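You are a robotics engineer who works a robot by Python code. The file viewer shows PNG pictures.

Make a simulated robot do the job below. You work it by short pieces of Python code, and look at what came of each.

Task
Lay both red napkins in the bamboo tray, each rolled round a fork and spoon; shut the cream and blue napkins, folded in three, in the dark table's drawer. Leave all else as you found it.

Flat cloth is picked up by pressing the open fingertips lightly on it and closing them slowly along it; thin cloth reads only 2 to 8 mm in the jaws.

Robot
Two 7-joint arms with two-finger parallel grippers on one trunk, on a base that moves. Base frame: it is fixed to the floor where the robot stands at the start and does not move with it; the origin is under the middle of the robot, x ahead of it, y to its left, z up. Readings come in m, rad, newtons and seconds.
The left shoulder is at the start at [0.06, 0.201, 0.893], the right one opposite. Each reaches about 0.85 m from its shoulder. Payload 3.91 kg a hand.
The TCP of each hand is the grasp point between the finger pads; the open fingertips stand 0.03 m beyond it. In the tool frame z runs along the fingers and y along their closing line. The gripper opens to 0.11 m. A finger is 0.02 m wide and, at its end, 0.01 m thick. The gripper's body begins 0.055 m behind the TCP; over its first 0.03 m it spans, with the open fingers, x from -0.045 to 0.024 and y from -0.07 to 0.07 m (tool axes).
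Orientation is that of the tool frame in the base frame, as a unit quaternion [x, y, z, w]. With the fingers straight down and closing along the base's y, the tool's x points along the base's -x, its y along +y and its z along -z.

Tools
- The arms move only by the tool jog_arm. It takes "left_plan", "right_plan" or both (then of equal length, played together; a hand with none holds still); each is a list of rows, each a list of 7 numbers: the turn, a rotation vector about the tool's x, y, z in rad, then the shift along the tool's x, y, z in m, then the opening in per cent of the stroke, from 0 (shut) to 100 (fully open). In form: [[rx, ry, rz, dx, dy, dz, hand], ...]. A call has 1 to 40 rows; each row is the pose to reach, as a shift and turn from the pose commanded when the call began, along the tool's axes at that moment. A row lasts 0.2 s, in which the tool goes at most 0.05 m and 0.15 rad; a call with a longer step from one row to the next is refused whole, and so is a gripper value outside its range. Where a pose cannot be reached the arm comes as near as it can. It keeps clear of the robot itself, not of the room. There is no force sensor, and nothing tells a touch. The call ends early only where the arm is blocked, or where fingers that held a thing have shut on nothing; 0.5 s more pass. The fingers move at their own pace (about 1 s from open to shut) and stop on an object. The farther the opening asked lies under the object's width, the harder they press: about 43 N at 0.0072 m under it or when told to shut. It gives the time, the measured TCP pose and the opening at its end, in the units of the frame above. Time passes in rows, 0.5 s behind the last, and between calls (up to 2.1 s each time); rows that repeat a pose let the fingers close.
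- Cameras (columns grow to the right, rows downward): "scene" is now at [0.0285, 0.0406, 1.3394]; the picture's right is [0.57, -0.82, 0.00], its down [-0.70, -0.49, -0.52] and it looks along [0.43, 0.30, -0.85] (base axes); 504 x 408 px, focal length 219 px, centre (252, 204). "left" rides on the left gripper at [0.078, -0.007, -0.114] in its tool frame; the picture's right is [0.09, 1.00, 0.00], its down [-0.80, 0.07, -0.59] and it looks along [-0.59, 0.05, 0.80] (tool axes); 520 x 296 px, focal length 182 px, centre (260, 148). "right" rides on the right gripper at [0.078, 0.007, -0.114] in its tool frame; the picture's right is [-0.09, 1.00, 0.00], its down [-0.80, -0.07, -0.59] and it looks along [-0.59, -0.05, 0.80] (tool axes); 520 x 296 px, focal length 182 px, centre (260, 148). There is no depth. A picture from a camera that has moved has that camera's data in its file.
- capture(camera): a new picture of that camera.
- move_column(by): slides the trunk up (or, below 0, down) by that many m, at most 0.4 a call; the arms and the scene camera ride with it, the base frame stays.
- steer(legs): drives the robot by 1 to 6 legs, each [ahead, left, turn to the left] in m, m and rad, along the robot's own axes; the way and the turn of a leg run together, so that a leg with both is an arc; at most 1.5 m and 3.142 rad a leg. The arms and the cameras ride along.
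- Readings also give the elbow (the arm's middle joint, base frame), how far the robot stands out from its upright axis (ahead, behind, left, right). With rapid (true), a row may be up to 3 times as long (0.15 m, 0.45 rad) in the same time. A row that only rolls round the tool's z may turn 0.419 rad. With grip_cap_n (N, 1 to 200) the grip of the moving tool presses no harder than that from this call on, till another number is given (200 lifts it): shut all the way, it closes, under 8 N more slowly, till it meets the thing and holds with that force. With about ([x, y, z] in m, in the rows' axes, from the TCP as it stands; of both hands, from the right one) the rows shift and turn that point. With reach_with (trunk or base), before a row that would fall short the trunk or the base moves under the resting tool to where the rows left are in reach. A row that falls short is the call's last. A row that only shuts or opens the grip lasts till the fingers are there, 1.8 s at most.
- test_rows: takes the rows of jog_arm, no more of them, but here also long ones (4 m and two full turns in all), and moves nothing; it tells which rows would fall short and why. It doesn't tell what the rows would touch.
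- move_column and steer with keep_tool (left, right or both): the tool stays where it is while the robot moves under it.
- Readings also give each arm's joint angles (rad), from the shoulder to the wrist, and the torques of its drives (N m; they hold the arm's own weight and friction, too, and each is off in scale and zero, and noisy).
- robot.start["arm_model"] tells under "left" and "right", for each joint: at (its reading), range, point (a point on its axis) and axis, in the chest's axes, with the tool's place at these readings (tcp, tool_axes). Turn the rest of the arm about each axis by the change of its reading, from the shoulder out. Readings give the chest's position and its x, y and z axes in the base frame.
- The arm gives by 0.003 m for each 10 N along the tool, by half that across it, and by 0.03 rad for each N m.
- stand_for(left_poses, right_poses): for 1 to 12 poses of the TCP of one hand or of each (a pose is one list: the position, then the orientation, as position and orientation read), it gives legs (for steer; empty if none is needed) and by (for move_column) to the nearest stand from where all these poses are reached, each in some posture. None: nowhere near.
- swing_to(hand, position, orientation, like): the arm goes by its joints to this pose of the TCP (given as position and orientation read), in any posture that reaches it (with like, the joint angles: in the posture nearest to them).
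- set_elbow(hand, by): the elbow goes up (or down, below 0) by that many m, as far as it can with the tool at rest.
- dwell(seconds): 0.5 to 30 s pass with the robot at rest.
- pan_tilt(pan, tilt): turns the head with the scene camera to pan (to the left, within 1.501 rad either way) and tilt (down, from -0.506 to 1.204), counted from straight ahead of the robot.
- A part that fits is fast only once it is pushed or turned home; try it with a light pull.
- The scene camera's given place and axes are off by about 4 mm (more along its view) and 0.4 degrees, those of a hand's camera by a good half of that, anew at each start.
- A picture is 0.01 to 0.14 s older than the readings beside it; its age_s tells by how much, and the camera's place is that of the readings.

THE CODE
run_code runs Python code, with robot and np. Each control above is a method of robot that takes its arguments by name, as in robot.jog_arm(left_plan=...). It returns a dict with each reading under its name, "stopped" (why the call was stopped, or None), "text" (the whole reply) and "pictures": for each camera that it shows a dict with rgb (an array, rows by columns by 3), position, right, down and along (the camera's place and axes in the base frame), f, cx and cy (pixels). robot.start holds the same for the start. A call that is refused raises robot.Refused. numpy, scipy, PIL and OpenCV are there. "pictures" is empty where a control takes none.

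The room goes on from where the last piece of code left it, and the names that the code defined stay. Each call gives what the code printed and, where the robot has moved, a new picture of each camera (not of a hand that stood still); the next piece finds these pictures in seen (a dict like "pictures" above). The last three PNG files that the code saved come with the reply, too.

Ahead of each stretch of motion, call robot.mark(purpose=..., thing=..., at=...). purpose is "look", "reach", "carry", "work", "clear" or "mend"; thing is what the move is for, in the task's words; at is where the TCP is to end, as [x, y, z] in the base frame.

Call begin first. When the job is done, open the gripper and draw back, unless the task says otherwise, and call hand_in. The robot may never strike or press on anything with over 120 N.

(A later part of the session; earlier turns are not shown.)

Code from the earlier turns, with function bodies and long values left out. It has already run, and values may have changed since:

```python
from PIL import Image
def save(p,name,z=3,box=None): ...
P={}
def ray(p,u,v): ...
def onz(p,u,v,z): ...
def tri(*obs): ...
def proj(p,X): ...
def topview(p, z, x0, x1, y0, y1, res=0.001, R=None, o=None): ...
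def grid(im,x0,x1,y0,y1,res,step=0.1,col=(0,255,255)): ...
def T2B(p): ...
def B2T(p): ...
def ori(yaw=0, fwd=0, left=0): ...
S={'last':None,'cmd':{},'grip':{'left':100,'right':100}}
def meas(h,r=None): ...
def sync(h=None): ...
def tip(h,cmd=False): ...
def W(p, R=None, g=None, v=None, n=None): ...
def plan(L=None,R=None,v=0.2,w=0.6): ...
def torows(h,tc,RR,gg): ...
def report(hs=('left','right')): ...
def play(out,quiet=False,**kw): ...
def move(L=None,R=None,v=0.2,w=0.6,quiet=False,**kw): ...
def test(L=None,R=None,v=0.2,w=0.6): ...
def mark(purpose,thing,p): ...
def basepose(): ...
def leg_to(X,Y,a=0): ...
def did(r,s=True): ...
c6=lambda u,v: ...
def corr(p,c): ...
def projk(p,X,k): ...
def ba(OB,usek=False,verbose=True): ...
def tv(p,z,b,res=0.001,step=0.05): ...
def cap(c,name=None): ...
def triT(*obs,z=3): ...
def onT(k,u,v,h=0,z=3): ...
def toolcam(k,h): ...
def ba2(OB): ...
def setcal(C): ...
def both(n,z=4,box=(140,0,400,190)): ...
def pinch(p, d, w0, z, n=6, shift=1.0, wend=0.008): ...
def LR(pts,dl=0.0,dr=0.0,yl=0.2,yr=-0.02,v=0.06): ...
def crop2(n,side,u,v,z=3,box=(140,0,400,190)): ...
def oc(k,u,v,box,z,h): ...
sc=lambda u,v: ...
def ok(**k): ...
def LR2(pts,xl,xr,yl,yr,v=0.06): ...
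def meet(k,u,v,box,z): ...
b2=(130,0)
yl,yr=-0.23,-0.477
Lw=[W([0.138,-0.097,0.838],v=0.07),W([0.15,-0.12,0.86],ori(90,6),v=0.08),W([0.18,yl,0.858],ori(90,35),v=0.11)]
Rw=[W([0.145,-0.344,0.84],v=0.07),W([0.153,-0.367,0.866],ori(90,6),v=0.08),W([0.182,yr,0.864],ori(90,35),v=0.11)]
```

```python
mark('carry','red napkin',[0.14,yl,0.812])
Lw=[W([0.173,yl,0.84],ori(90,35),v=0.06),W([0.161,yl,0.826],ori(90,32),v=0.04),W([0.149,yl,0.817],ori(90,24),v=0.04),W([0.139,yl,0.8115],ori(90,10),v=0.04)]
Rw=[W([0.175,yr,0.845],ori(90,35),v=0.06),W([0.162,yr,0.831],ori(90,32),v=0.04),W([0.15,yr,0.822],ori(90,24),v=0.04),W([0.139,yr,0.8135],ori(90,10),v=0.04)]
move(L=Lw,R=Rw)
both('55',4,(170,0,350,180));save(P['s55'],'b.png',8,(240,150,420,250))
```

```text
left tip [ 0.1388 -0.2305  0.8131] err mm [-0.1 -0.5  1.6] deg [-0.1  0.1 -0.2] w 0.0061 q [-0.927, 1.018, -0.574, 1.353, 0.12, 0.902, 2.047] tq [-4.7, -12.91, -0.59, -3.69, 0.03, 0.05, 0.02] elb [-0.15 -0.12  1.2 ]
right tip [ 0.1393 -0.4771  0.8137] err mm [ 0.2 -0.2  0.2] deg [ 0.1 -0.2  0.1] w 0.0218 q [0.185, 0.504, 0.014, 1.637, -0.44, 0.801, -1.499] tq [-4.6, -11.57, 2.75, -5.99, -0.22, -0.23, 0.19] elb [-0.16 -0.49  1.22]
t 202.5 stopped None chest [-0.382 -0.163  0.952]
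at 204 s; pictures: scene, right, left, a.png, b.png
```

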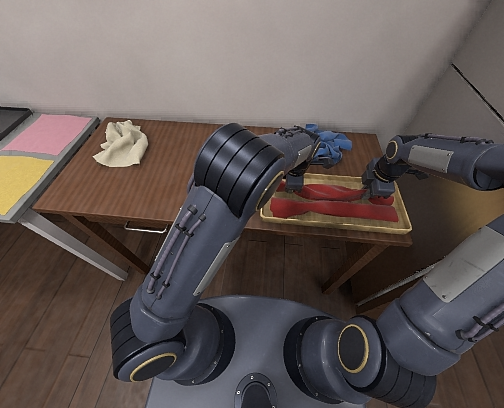

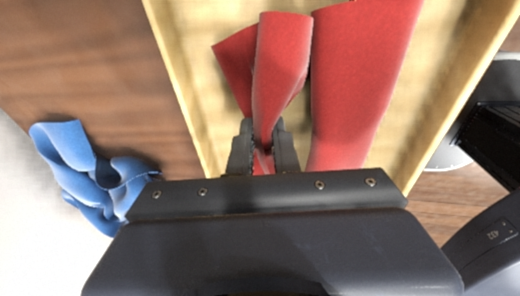

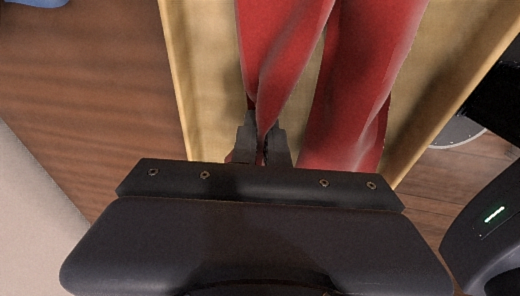

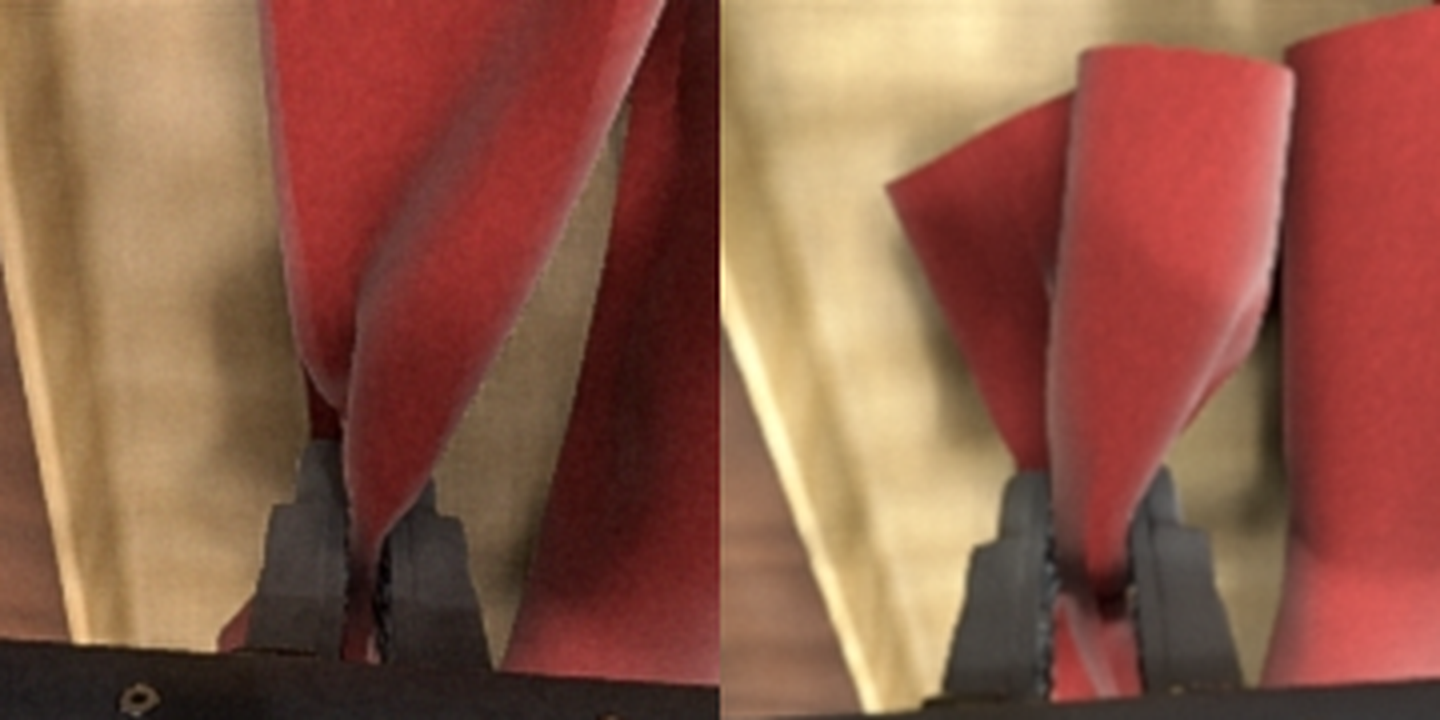

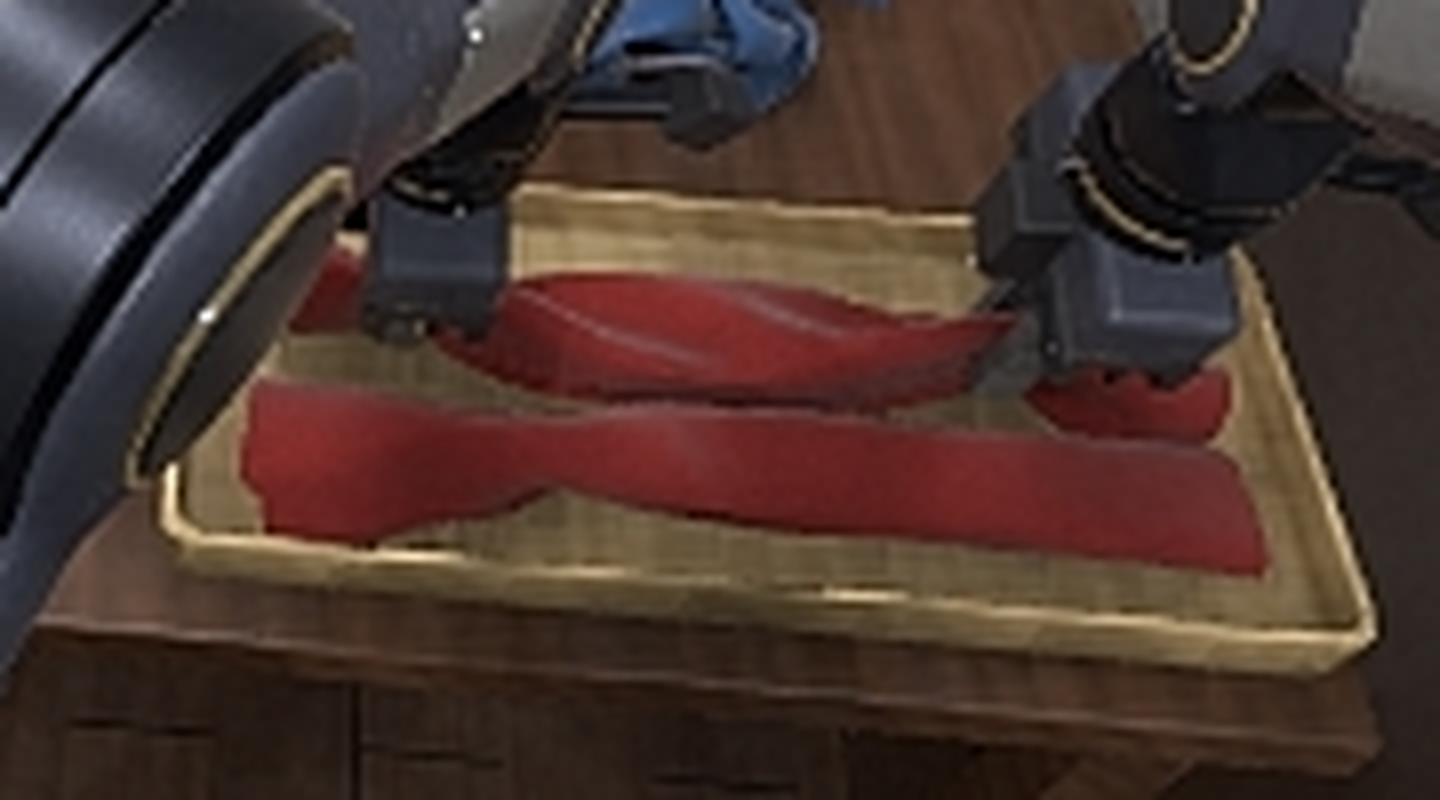

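```python
report()
print(S)
import inspect
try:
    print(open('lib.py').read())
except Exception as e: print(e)
```

```text
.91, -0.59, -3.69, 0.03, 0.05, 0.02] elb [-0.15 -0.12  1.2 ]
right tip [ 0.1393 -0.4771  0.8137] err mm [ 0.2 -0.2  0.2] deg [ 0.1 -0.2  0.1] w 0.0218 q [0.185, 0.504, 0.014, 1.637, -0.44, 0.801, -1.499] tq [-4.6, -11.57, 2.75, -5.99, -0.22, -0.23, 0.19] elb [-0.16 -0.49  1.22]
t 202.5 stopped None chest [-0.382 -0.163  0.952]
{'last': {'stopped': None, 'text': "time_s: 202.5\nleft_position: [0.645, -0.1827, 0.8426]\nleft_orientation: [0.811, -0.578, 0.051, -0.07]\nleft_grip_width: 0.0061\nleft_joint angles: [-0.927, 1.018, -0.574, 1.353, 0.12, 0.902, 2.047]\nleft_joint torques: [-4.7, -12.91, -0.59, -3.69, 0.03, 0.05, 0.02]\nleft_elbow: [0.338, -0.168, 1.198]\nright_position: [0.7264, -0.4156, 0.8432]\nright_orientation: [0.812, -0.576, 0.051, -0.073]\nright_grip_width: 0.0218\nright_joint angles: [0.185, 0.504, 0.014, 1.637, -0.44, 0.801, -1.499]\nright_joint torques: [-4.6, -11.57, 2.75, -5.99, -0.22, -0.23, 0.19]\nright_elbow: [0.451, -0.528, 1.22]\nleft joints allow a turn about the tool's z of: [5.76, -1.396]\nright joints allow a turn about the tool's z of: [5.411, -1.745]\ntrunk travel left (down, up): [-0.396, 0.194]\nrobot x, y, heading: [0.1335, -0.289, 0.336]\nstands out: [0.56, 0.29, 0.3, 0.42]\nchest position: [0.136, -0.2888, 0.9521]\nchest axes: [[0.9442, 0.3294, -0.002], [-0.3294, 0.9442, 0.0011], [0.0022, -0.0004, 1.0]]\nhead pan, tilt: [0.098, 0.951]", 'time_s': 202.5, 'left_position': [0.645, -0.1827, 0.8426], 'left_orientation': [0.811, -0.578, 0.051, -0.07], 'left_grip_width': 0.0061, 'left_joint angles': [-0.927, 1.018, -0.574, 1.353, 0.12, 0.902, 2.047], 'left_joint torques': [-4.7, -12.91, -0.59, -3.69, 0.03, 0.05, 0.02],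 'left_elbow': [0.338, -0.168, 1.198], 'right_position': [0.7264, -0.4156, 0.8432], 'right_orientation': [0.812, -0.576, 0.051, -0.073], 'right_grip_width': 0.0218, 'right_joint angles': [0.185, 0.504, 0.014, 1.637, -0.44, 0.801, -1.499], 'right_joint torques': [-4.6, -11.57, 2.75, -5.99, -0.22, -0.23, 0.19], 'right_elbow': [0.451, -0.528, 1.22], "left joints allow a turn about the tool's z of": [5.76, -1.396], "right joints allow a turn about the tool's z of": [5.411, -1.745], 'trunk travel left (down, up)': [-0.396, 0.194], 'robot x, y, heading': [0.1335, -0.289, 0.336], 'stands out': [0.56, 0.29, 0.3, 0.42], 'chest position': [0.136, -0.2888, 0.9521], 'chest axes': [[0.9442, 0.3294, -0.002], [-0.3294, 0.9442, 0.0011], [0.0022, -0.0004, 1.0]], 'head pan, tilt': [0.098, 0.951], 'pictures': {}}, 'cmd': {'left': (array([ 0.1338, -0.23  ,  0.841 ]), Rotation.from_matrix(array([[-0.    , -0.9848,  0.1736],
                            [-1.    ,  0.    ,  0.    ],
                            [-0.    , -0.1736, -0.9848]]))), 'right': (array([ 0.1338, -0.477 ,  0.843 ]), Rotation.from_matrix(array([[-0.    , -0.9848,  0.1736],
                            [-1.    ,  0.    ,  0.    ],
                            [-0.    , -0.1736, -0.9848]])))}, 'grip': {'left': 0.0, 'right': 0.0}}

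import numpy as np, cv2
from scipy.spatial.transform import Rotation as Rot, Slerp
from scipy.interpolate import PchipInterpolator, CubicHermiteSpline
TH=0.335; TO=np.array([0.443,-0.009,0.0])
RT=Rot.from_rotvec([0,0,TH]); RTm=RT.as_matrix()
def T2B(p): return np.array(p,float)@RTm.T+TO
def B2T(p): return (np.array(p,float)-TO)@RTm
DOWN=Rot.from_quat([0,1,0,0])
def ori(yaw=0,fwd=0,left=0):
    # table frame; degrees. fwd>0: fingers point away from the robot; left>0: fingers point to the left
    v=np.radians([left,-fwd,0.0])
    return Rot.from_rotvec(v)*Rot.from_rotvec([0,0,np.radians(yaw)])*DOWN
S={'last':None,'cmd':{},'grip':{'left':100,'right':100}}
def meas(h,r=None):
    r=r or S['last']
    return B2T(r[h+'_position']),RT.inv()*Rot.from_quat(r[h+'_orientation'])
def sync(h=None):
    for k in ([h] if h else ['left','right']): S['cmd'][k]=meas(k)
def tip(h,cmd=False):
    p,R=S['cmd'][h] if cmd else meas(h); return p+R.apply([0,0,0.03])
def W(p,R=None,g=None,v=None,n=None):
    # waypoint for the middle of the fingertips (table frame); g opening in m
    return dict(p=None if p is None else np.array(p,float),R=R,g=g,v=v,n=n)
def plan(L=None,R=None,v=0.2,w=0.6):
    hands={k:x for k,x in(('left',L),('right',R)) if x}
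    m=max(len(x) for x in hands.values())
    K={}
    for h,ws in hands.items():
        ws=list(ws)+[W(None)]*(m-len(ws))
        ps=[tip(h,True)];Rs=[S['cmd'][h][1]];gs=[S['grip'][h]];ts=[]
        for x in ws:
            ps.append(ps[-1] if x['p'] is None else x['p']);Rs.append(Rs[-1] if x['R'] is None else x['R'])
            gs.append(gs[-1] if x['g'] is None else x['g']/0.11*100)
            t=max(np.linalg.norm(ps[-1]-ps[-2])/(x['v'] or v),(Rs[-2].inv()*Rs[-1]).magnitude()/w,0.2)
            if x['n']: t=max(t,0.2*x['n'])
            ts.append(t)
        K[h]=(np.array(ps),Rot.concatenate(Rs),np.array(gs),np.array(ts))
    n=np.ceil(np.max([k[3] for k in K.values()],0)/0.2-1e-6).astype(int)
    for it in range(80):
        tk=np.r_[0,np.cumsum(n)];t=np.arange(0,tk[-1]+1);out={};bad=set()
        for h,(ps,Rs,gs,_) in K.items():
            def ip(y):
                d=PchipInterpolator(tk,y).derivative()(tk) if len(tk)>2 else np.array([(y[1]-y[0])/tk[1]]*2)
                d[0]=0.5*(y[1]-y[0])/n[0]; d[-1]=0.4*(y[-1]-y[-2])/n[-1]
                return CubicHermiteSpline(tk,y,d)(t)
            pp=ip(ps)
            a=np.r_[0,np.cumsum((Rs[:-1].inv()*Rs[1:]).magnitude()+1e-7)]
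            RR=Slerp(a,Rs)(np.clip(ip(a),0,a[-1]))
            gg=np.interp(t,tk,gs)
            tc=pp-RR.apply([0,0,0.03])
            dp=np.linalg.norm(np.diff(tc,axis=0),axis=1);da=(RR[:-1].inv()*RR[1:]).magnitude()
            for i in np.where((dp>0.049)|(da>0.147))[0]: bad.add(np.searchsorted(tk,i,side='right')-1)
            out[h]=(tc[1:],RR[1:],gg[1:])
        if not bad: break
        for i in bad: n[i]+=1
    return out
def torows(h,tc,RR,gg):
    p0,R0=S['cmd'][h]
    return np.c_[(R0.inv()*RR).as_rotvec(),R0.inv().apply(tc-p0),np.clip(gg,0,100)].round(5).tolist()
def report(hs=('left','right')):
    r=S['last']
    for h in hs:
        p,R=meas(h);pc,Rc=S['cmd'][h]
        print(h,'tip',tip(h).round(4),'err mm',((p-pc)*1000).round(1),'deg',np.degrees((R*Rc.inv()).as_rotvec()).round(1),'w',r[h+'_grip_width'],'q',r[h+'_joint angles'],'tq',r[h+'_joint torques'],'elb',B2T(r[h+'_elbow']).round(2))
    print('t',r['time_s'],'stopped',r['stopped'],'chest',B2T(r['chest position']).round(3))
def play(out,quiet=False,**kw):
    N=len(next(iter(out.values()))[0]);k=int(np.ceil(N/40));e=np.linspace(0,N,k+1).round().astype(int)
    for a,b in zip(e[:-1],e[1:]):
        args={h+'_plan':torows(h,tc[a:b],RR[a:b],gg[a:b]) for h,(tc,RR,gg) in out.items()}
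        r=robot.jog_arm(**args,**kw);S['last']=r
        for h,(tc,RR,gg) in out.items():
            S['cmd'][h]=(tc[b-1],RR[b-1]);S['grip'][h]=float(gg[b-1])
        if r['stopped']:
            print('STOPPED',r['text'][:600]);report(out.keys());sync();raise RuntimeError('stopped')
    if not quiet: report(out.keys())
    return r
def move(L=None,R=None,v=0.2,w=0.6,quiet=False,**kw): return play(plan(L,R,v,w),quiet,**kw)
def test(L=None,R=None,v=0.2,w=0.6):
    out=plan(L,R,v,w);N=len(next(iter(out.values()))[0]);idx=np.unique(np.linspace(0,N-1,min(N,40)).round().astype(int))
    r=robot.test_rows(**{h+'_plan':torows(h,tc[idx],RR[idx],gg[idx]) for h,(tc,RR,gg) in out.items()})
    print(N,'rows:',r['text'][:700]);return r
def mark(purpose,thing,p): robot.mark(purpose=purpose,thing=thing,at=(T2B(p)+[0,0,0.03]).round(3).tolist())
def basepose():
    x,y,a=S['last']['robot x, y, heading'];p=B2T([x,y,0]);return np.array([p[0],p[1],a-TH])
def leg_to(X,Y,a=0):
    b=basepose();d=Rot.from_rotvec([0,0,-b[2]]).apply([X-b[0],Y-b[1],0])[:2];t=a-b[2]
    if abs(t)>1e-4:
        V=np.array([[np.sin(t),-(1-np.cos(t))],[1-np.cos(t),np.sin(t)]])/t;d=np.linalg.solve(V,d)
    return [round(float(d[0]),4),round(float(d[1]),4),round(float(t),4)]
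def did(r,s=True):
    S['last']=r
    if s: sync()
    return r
at 204 s; pictures: none, as the robot has not moved
```

```python
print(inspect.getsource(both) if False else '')
both(200)
save(P['s200'],'b.png',3,None) if True else None
```

```text
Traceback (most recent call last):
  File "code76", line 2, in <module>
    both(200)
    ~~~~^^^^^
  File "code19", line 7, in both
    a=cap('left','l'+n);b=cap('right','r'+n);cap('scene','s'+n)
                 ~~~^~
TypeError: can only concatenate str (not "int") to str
at 204 s; pictures: none, as the robot has not moved
```

```python
both('200')
save(P['s200'],'b.png',3)
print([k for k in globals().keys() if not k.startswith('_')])
import dis
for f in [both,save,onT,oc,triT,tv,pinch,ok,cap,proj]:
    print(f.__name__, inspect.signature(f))
```

```text
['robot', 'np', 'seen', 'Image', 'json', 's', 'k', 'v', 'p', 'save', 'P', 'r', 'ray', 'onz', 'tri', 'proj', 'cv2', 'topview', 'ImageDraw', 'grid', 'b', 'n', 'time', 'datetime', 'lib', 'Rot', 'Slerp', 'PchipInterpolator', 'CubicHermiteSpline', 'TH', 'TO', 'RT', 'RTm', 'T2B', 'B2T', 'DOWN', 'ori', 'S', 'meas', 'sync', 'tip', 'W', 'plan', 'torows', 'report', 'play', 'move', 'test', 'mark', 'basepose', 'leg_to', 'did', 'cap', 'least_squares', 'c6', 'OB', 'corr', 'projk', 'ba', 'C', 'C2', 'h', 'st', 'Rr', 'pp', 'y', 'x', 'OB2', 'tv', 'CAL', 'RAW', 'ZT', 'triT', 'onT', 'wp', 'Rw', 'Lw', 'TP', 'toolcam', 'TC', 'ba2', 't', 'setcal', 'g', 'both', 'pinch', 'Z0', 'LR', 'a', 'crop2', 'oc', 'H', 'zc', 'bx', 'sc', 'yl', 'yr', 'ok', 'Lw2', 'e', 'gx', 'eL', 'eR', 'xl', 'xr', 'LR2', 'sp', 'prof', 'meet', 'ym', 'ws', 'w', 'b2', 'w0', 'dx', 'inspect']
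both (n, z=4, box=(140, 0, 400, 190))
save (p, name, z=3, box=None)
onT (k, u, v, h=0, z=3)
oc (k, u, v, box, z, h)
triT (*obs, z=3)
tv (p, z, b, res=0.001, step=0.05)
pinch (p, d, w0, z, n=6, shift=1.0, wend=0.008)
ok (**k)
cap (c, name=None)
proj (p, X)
at 206 s; pictures: b.png
```

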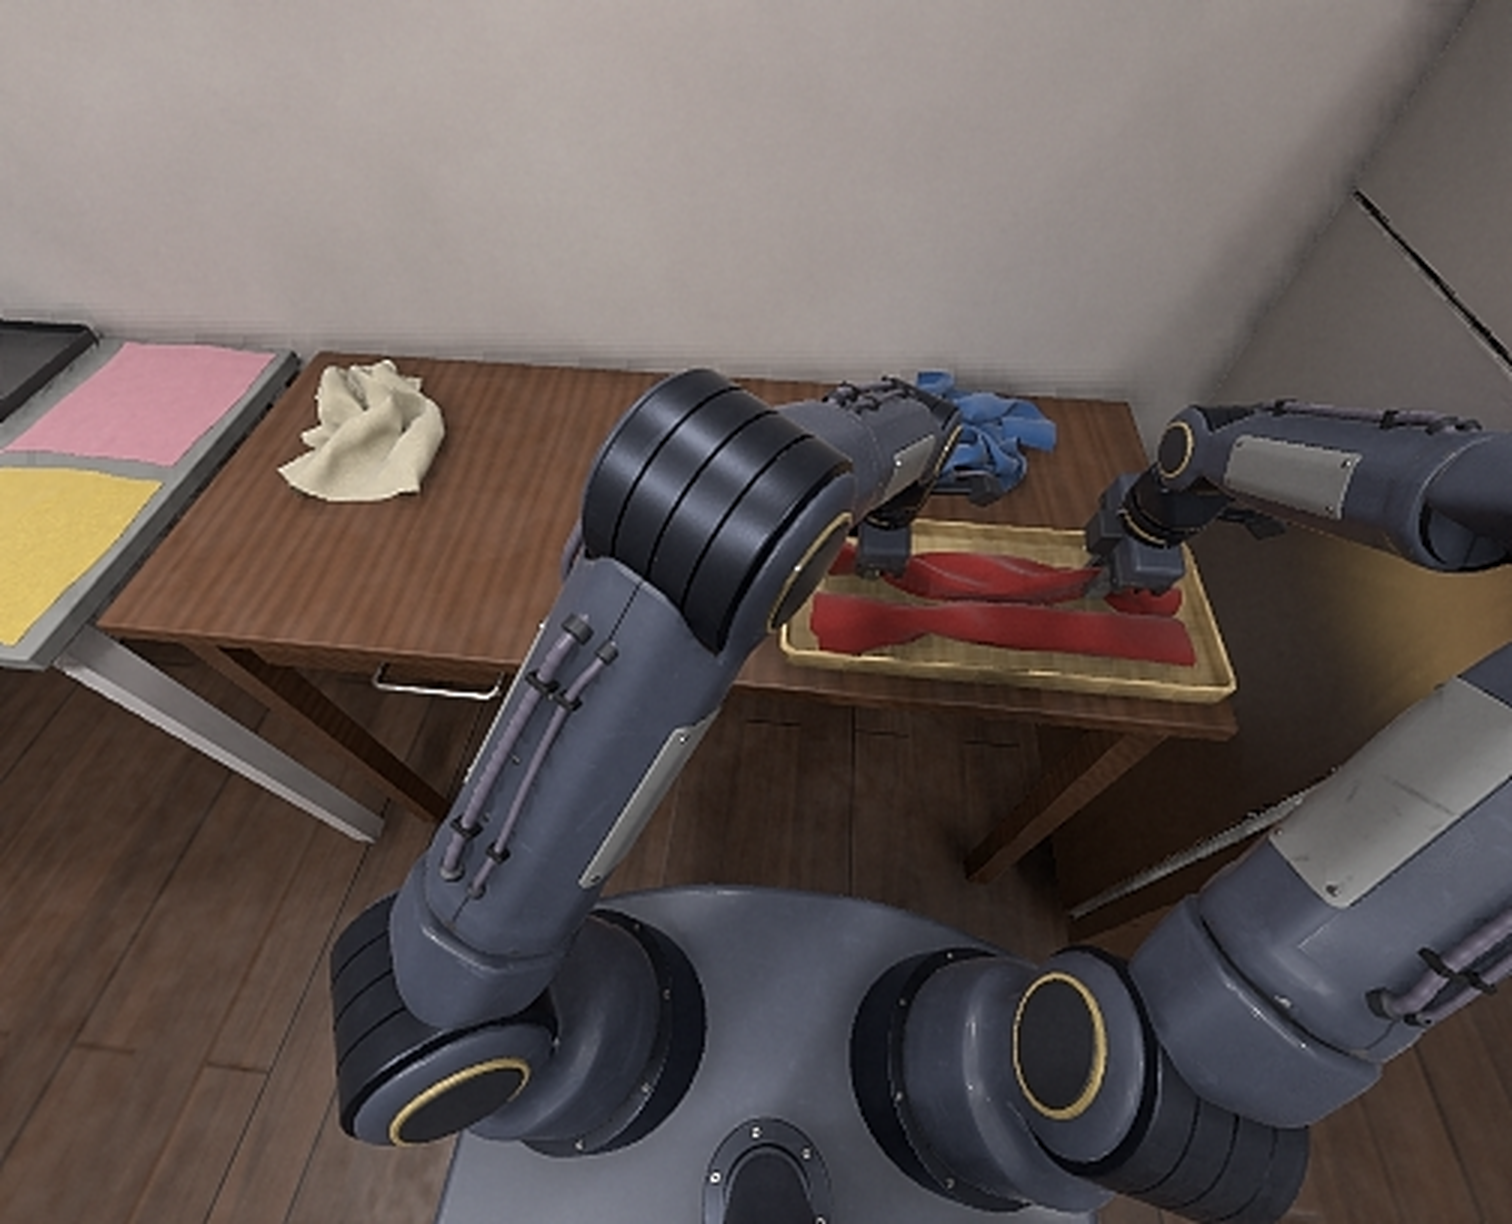

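```python
save(P['l200'],'c.png',3);save(P['r200'],'d.png',3)
```

```text
at 206 s; pictures: c.png, d.png
```

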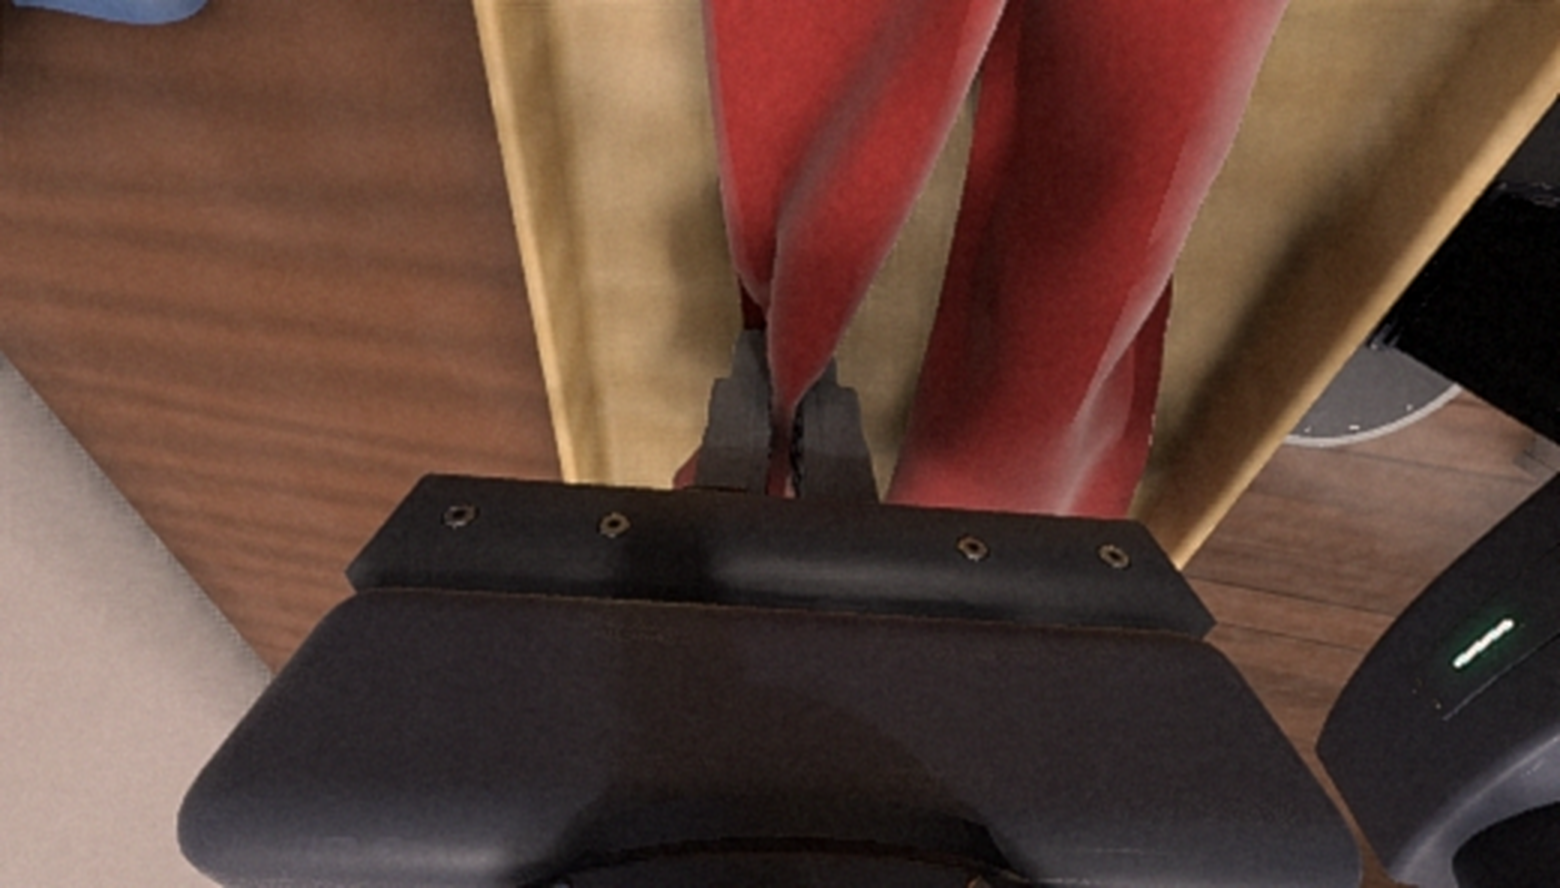

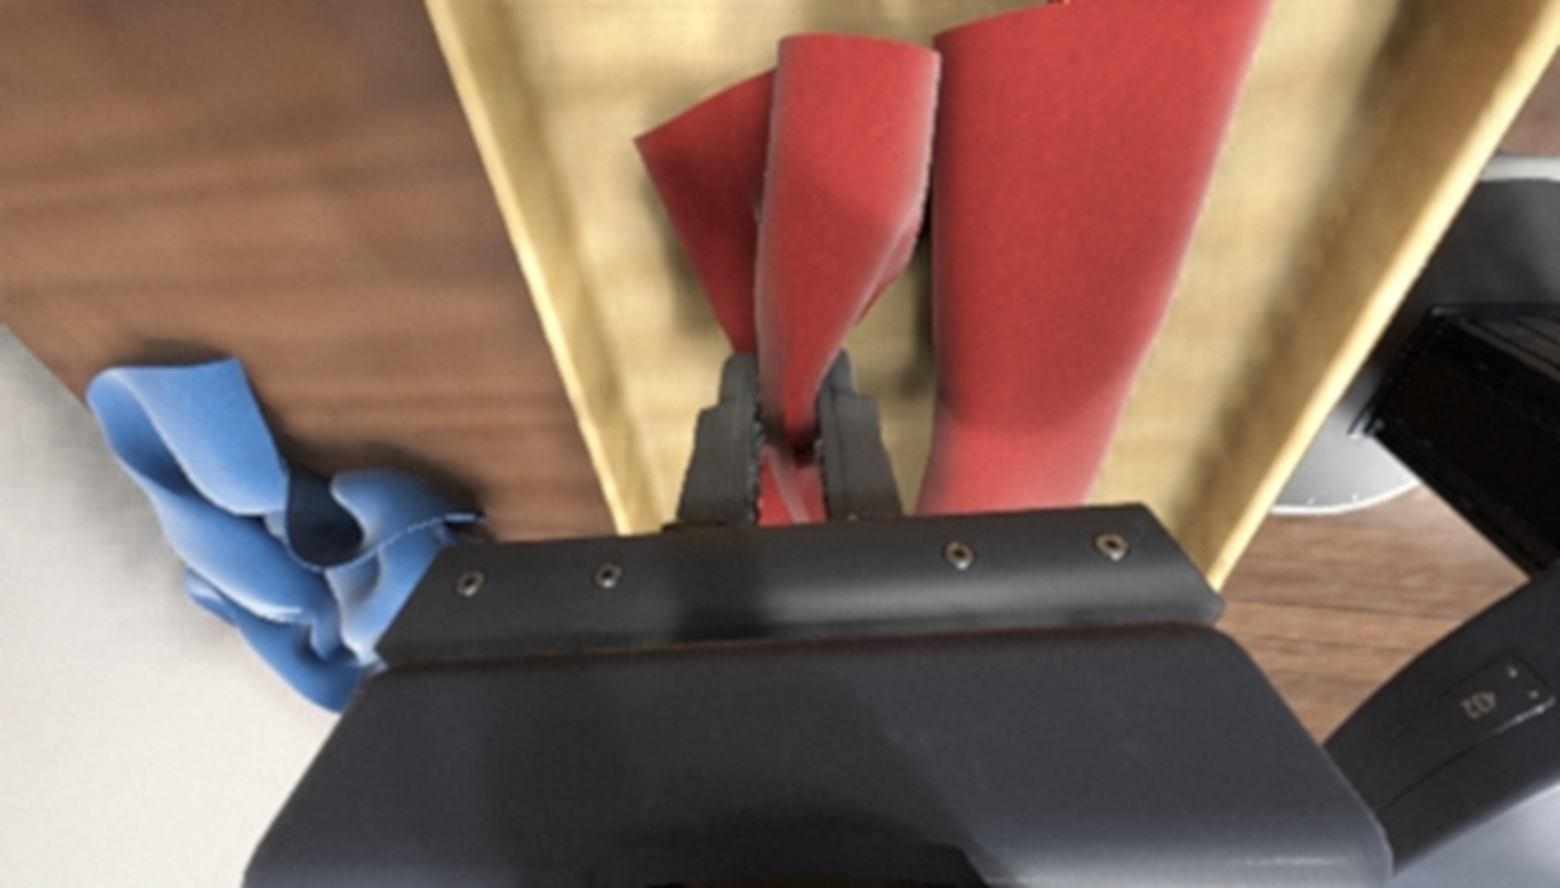

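```python
S['grip']['left']=0.0061/0.11*100; S['grip']['right']=0.0218/0.11*100
mark('clear','red napkin roll',[0.125,-0.23,0.93])
move(L=[W(None,g=0.036,n=4),W([0.133,-0.2305,0.86],g=0.04),W([0.12,-0.22,0.94],g=0.04)],
     R=[W(None,g=0.046,n=4),W([0.133,-0.477,0.86],g=0.05),W([0.12,-0.47,0.94],g=0.05)],v=0.15,grip_cap_n=200)
both('201')
save(P['l201'],'c.png',3);save(P['r201'],'d.png',3);save(P['s201'],'b.png',6,(240,140,440,260))
```

```text
left tip [ 0.1205 -0.2208  0.9394] err mm [ 0.8 -1.  -0.5] deg [0.3 0.5 0. ] w 0.0403 q [-1.016, 0.833, -0.628, 1.246, 0.066, 1.21, 2.066] tq [-4.8, -12.15, -0.9, -5.66, -0.12, -0.29, 0.07] elb [-0.19 -0.08  1.24]
right tip [ 0.1203 -0.4695  0.939 ] err mm [ 0.4  0.3 -0.9] deg [ 0.3  0.2 -0.1] w 0.05 q [0.112, 0.304, 0.068, 1.527, -0.389, 1.14, -1.517] tq [-4.3, -9.88, 3.53, -7.4, -0.24, -0.21, 0.22] elb [-0.22 -0.48  1.25]
t 218.6 stopped None chest [-0.382 -0.163  0.952]
at 219 s; pictures: scene, right, left, c.png, d.png, b.png
```

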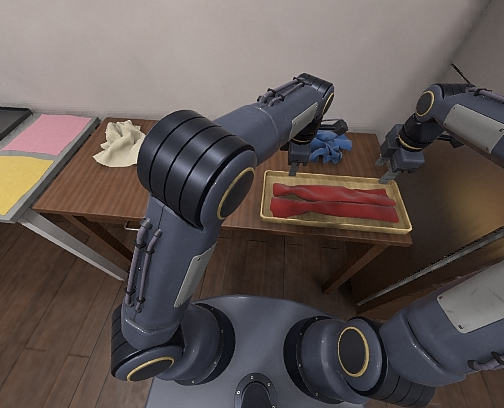

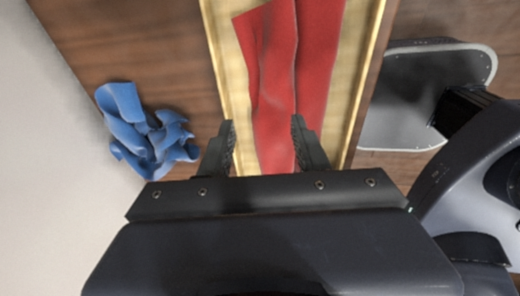

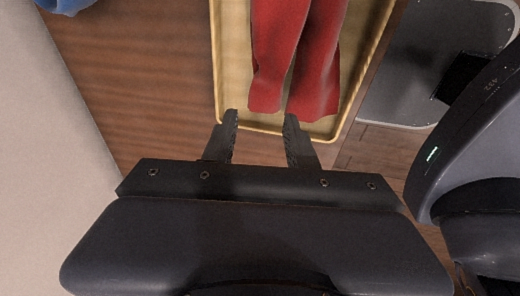

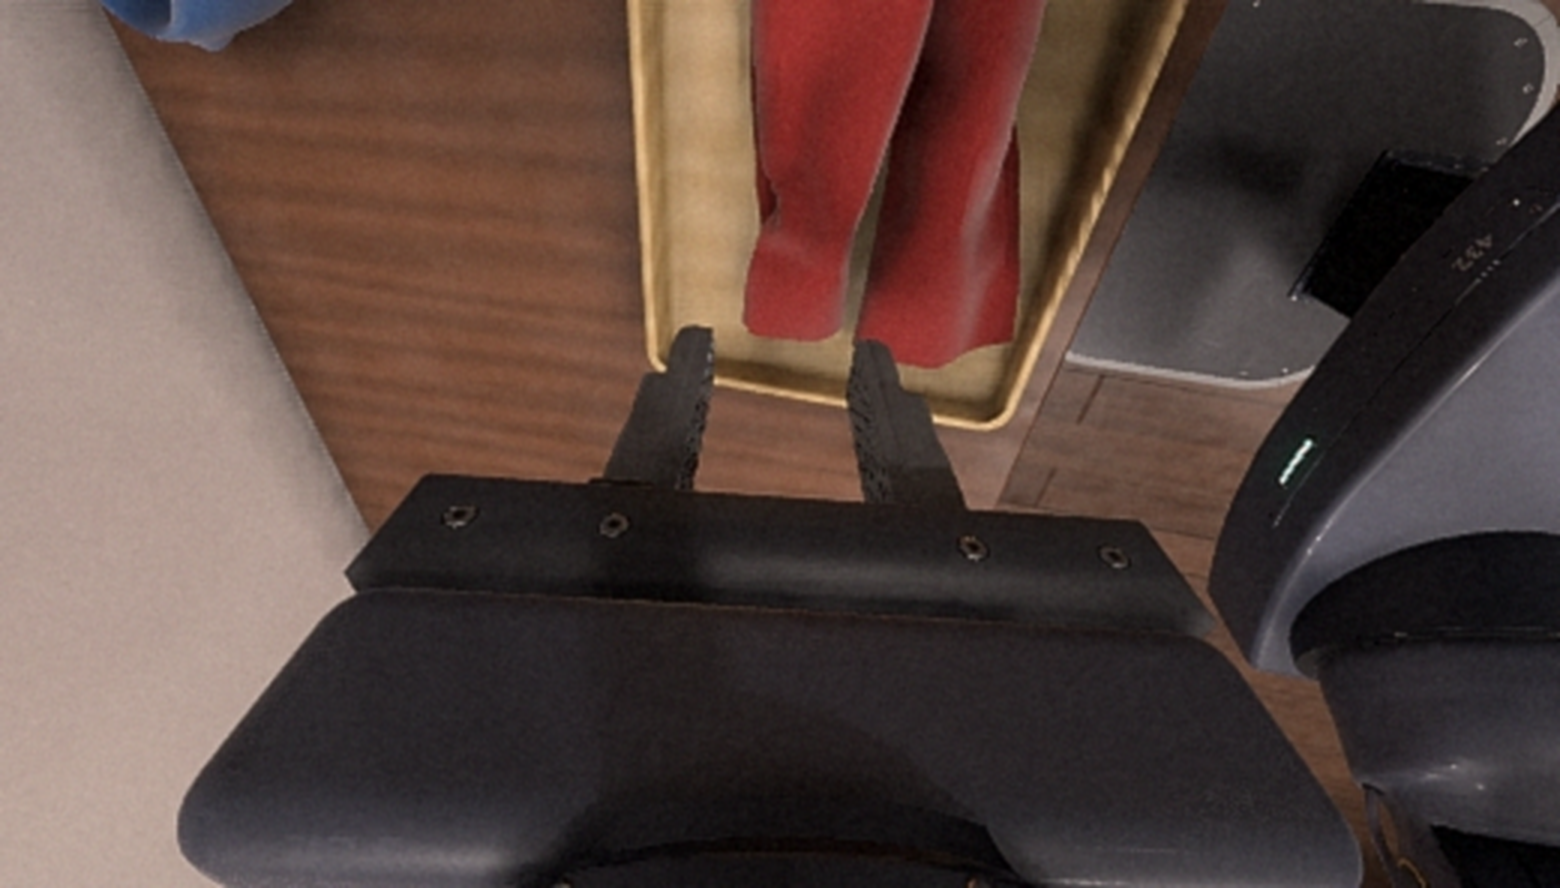

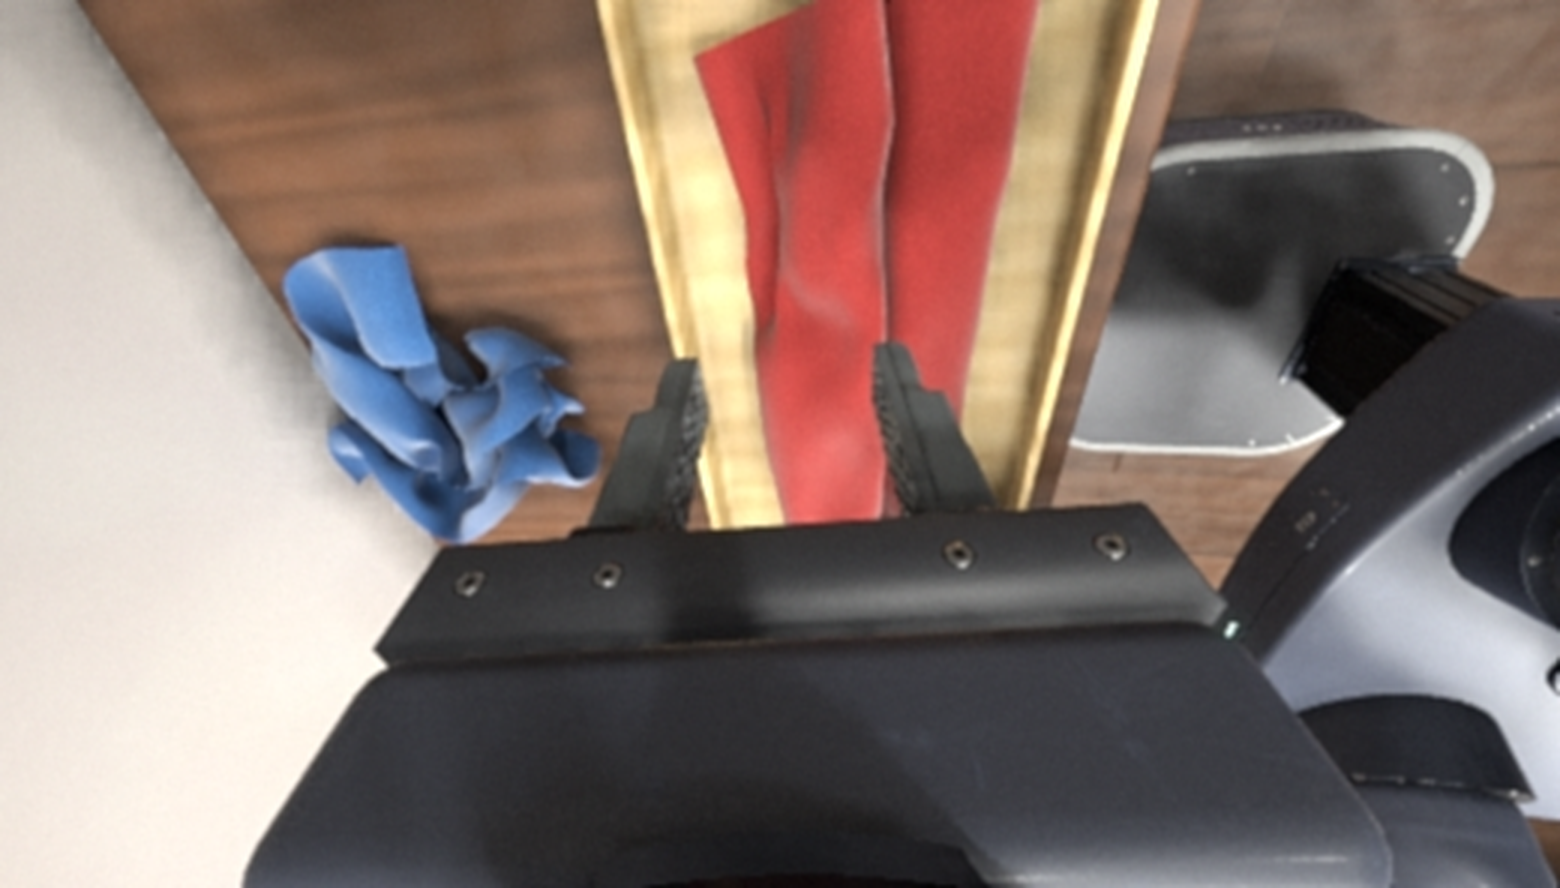

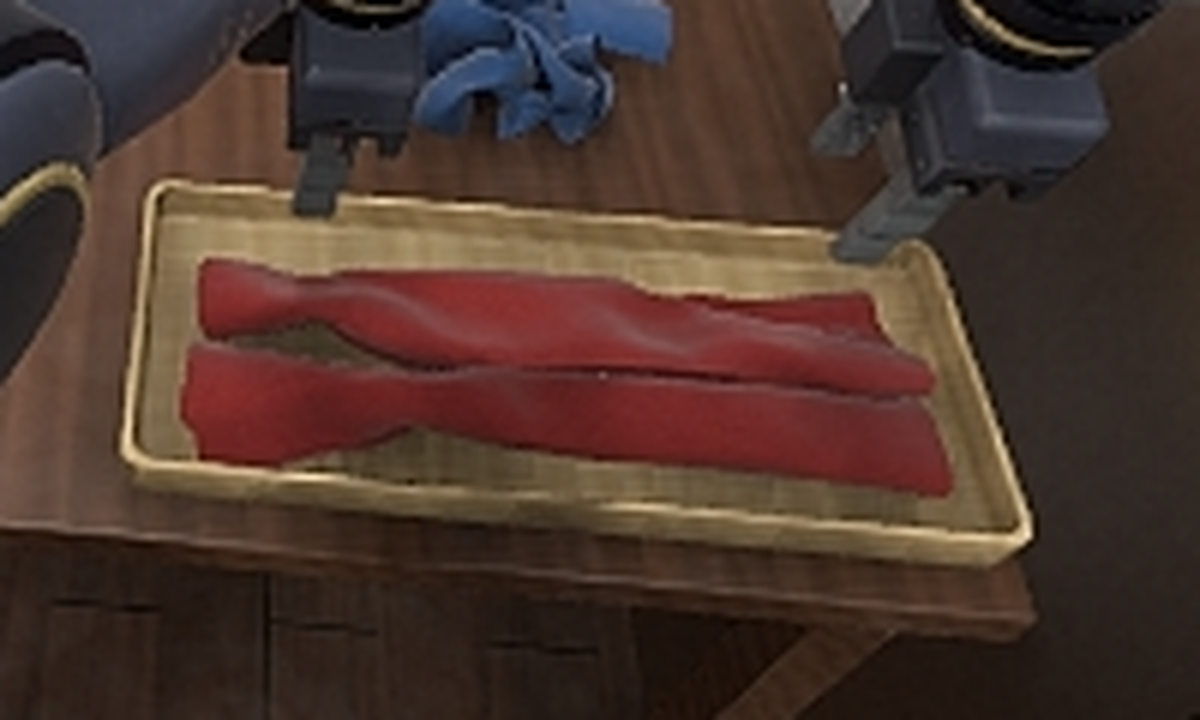

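```python
import io
def show(im,name):
    (im if isinstance(im,Image.Image) else Image.fromarray(im)).save(name)
r_=tv(P['s201'],0.815,(-0.02,0.24,-0.62,-0.10),0.0005,0.05); print(type(r_))
show(r_,'b.png')
show(tv(P['r201'],0.815,(-0.02,0.5,-0.62,-0.20),0.0005,0.05),'c.png')
show(tv(P['l201'],0.815,(-0.02,0.24,-0.42,-0.10),0.0005,0.05),'d.png')
```

```text
<class 'PIL.Image.Image'>
at 219 s; pictures: b.png, c.png, d.png
```

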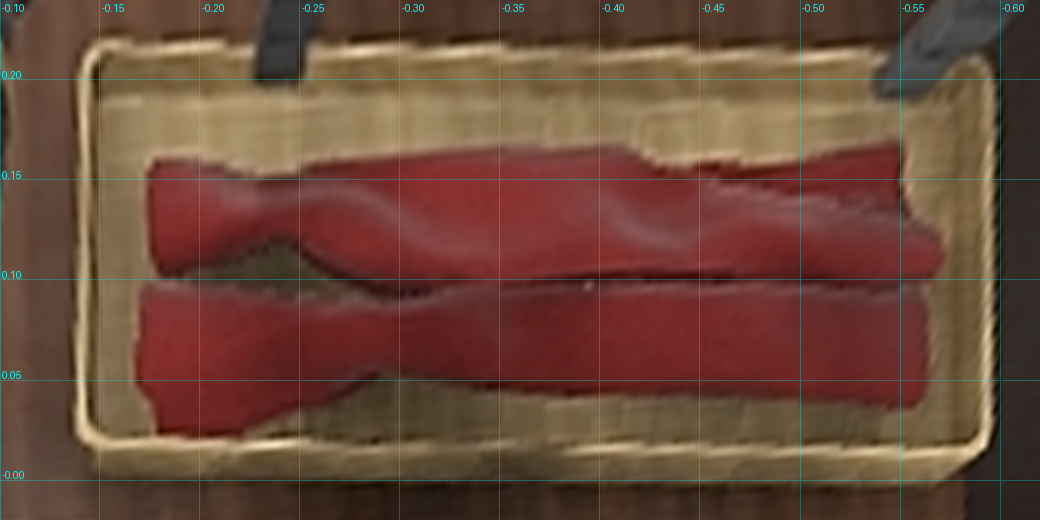

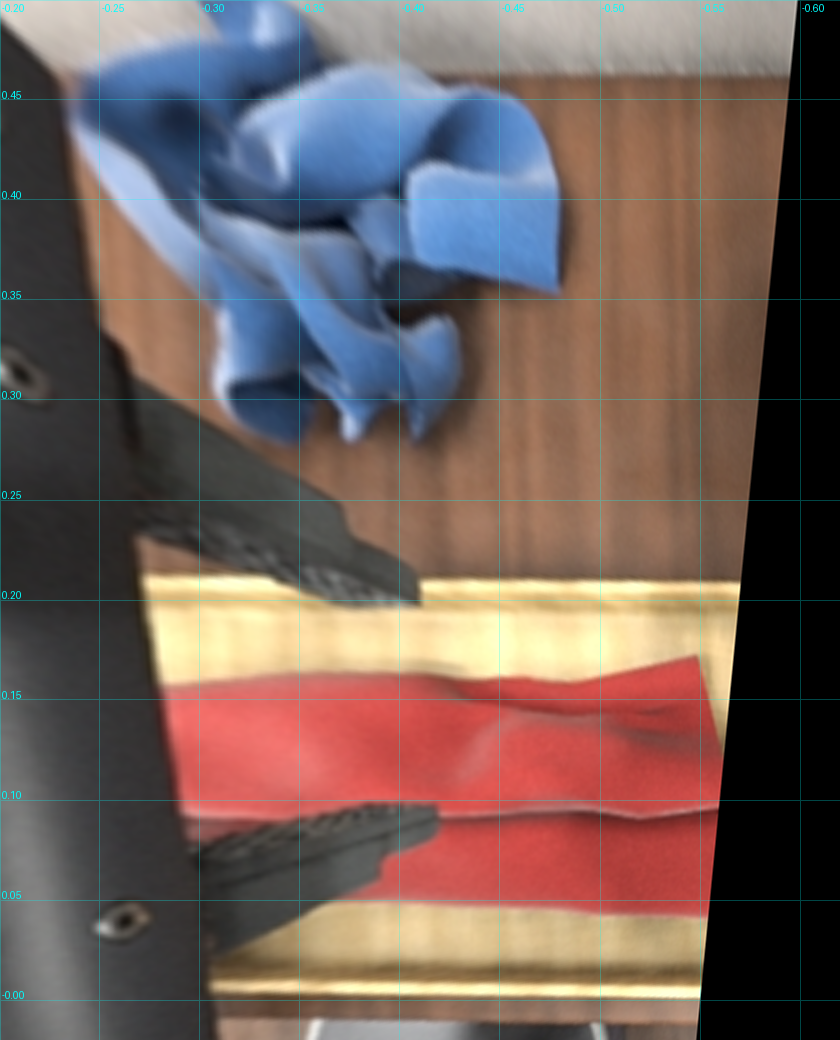

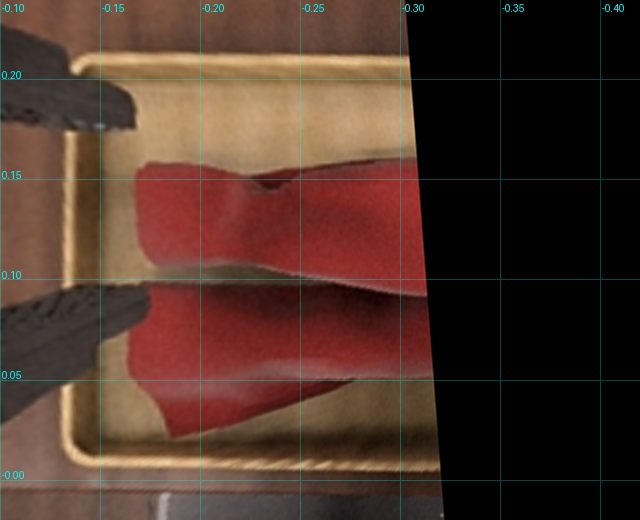

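```python
print(list(P.keys()))
save(P['r201'],'b.png',9,(85,70,215,190))
save(P['r200'],'c.png',8,(20,110,170,245))
save(P['s201'],'d.png',14,(295,120,365,175))
```

```text
['s0', 'l0', 'r0', 's1', 's2', 's3', 'l3', 'r3', 'r4', 'l4', 's4', 'r5', 'r6', 'r7', 'l7', 's7', 'l8', 'l9', 'l10', 's10', 'r10', 'l11', 'r11', 's11', 'l12', 'r12', 's12', 'l13', 'r13', 's13', 'l14', 'r14', 's14', 'l15', 'r15', 's15', 'l16', 'r16', 's16', 'l17', 'r17', 's17', 'l18', 'r18', 's18', 'l19', 'r19', 's19', 'l20', 'r20', 's20', 'l21', 'r21', 's21', 'l22', 'r22', 's22', 'l23', 'r23', 's23', 'l24', 'r24', 's24', 'l25', 'r25', 's25', 'l26', 'r26', 's26', 'l27', 'r27', 's27', 'l28', 'r28', 's28', 'l29', 'r29', 's29', 'l30', 'r30', 's30', 'l31', 'r31', 's31', 'l32', 's32', 'l33', 'l34', 's34', 'l35', 's35', 'l36', 'l37', 'l38', 'r38', 's38', 'l39', 'r39', 's39', 'l40', 'r40', 's40', 'l41', 'r41', 's41', 'l42', 'r42', 's42', 'l43', 's43', 'l44', 's44', 'l45', 'r45', 's45', 'l46', 'r46', 's46', 'l47', 'r47', 's47', 'l48', 'r48', 's48', 'l49', 'r49', 's49', 'l50', 'r50', 's50', 'l51', 'r51', 's51', 'l52', 'r52', 's52', 'l53', 'r53', 's53', 'l54', 'r54', 's54', 'l55', 'r55', 's55', 'l200', 'r200', 's200', 'l201', 'r201', 's201']
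at 219 s; pictures: b.png, c.png, d.png
```

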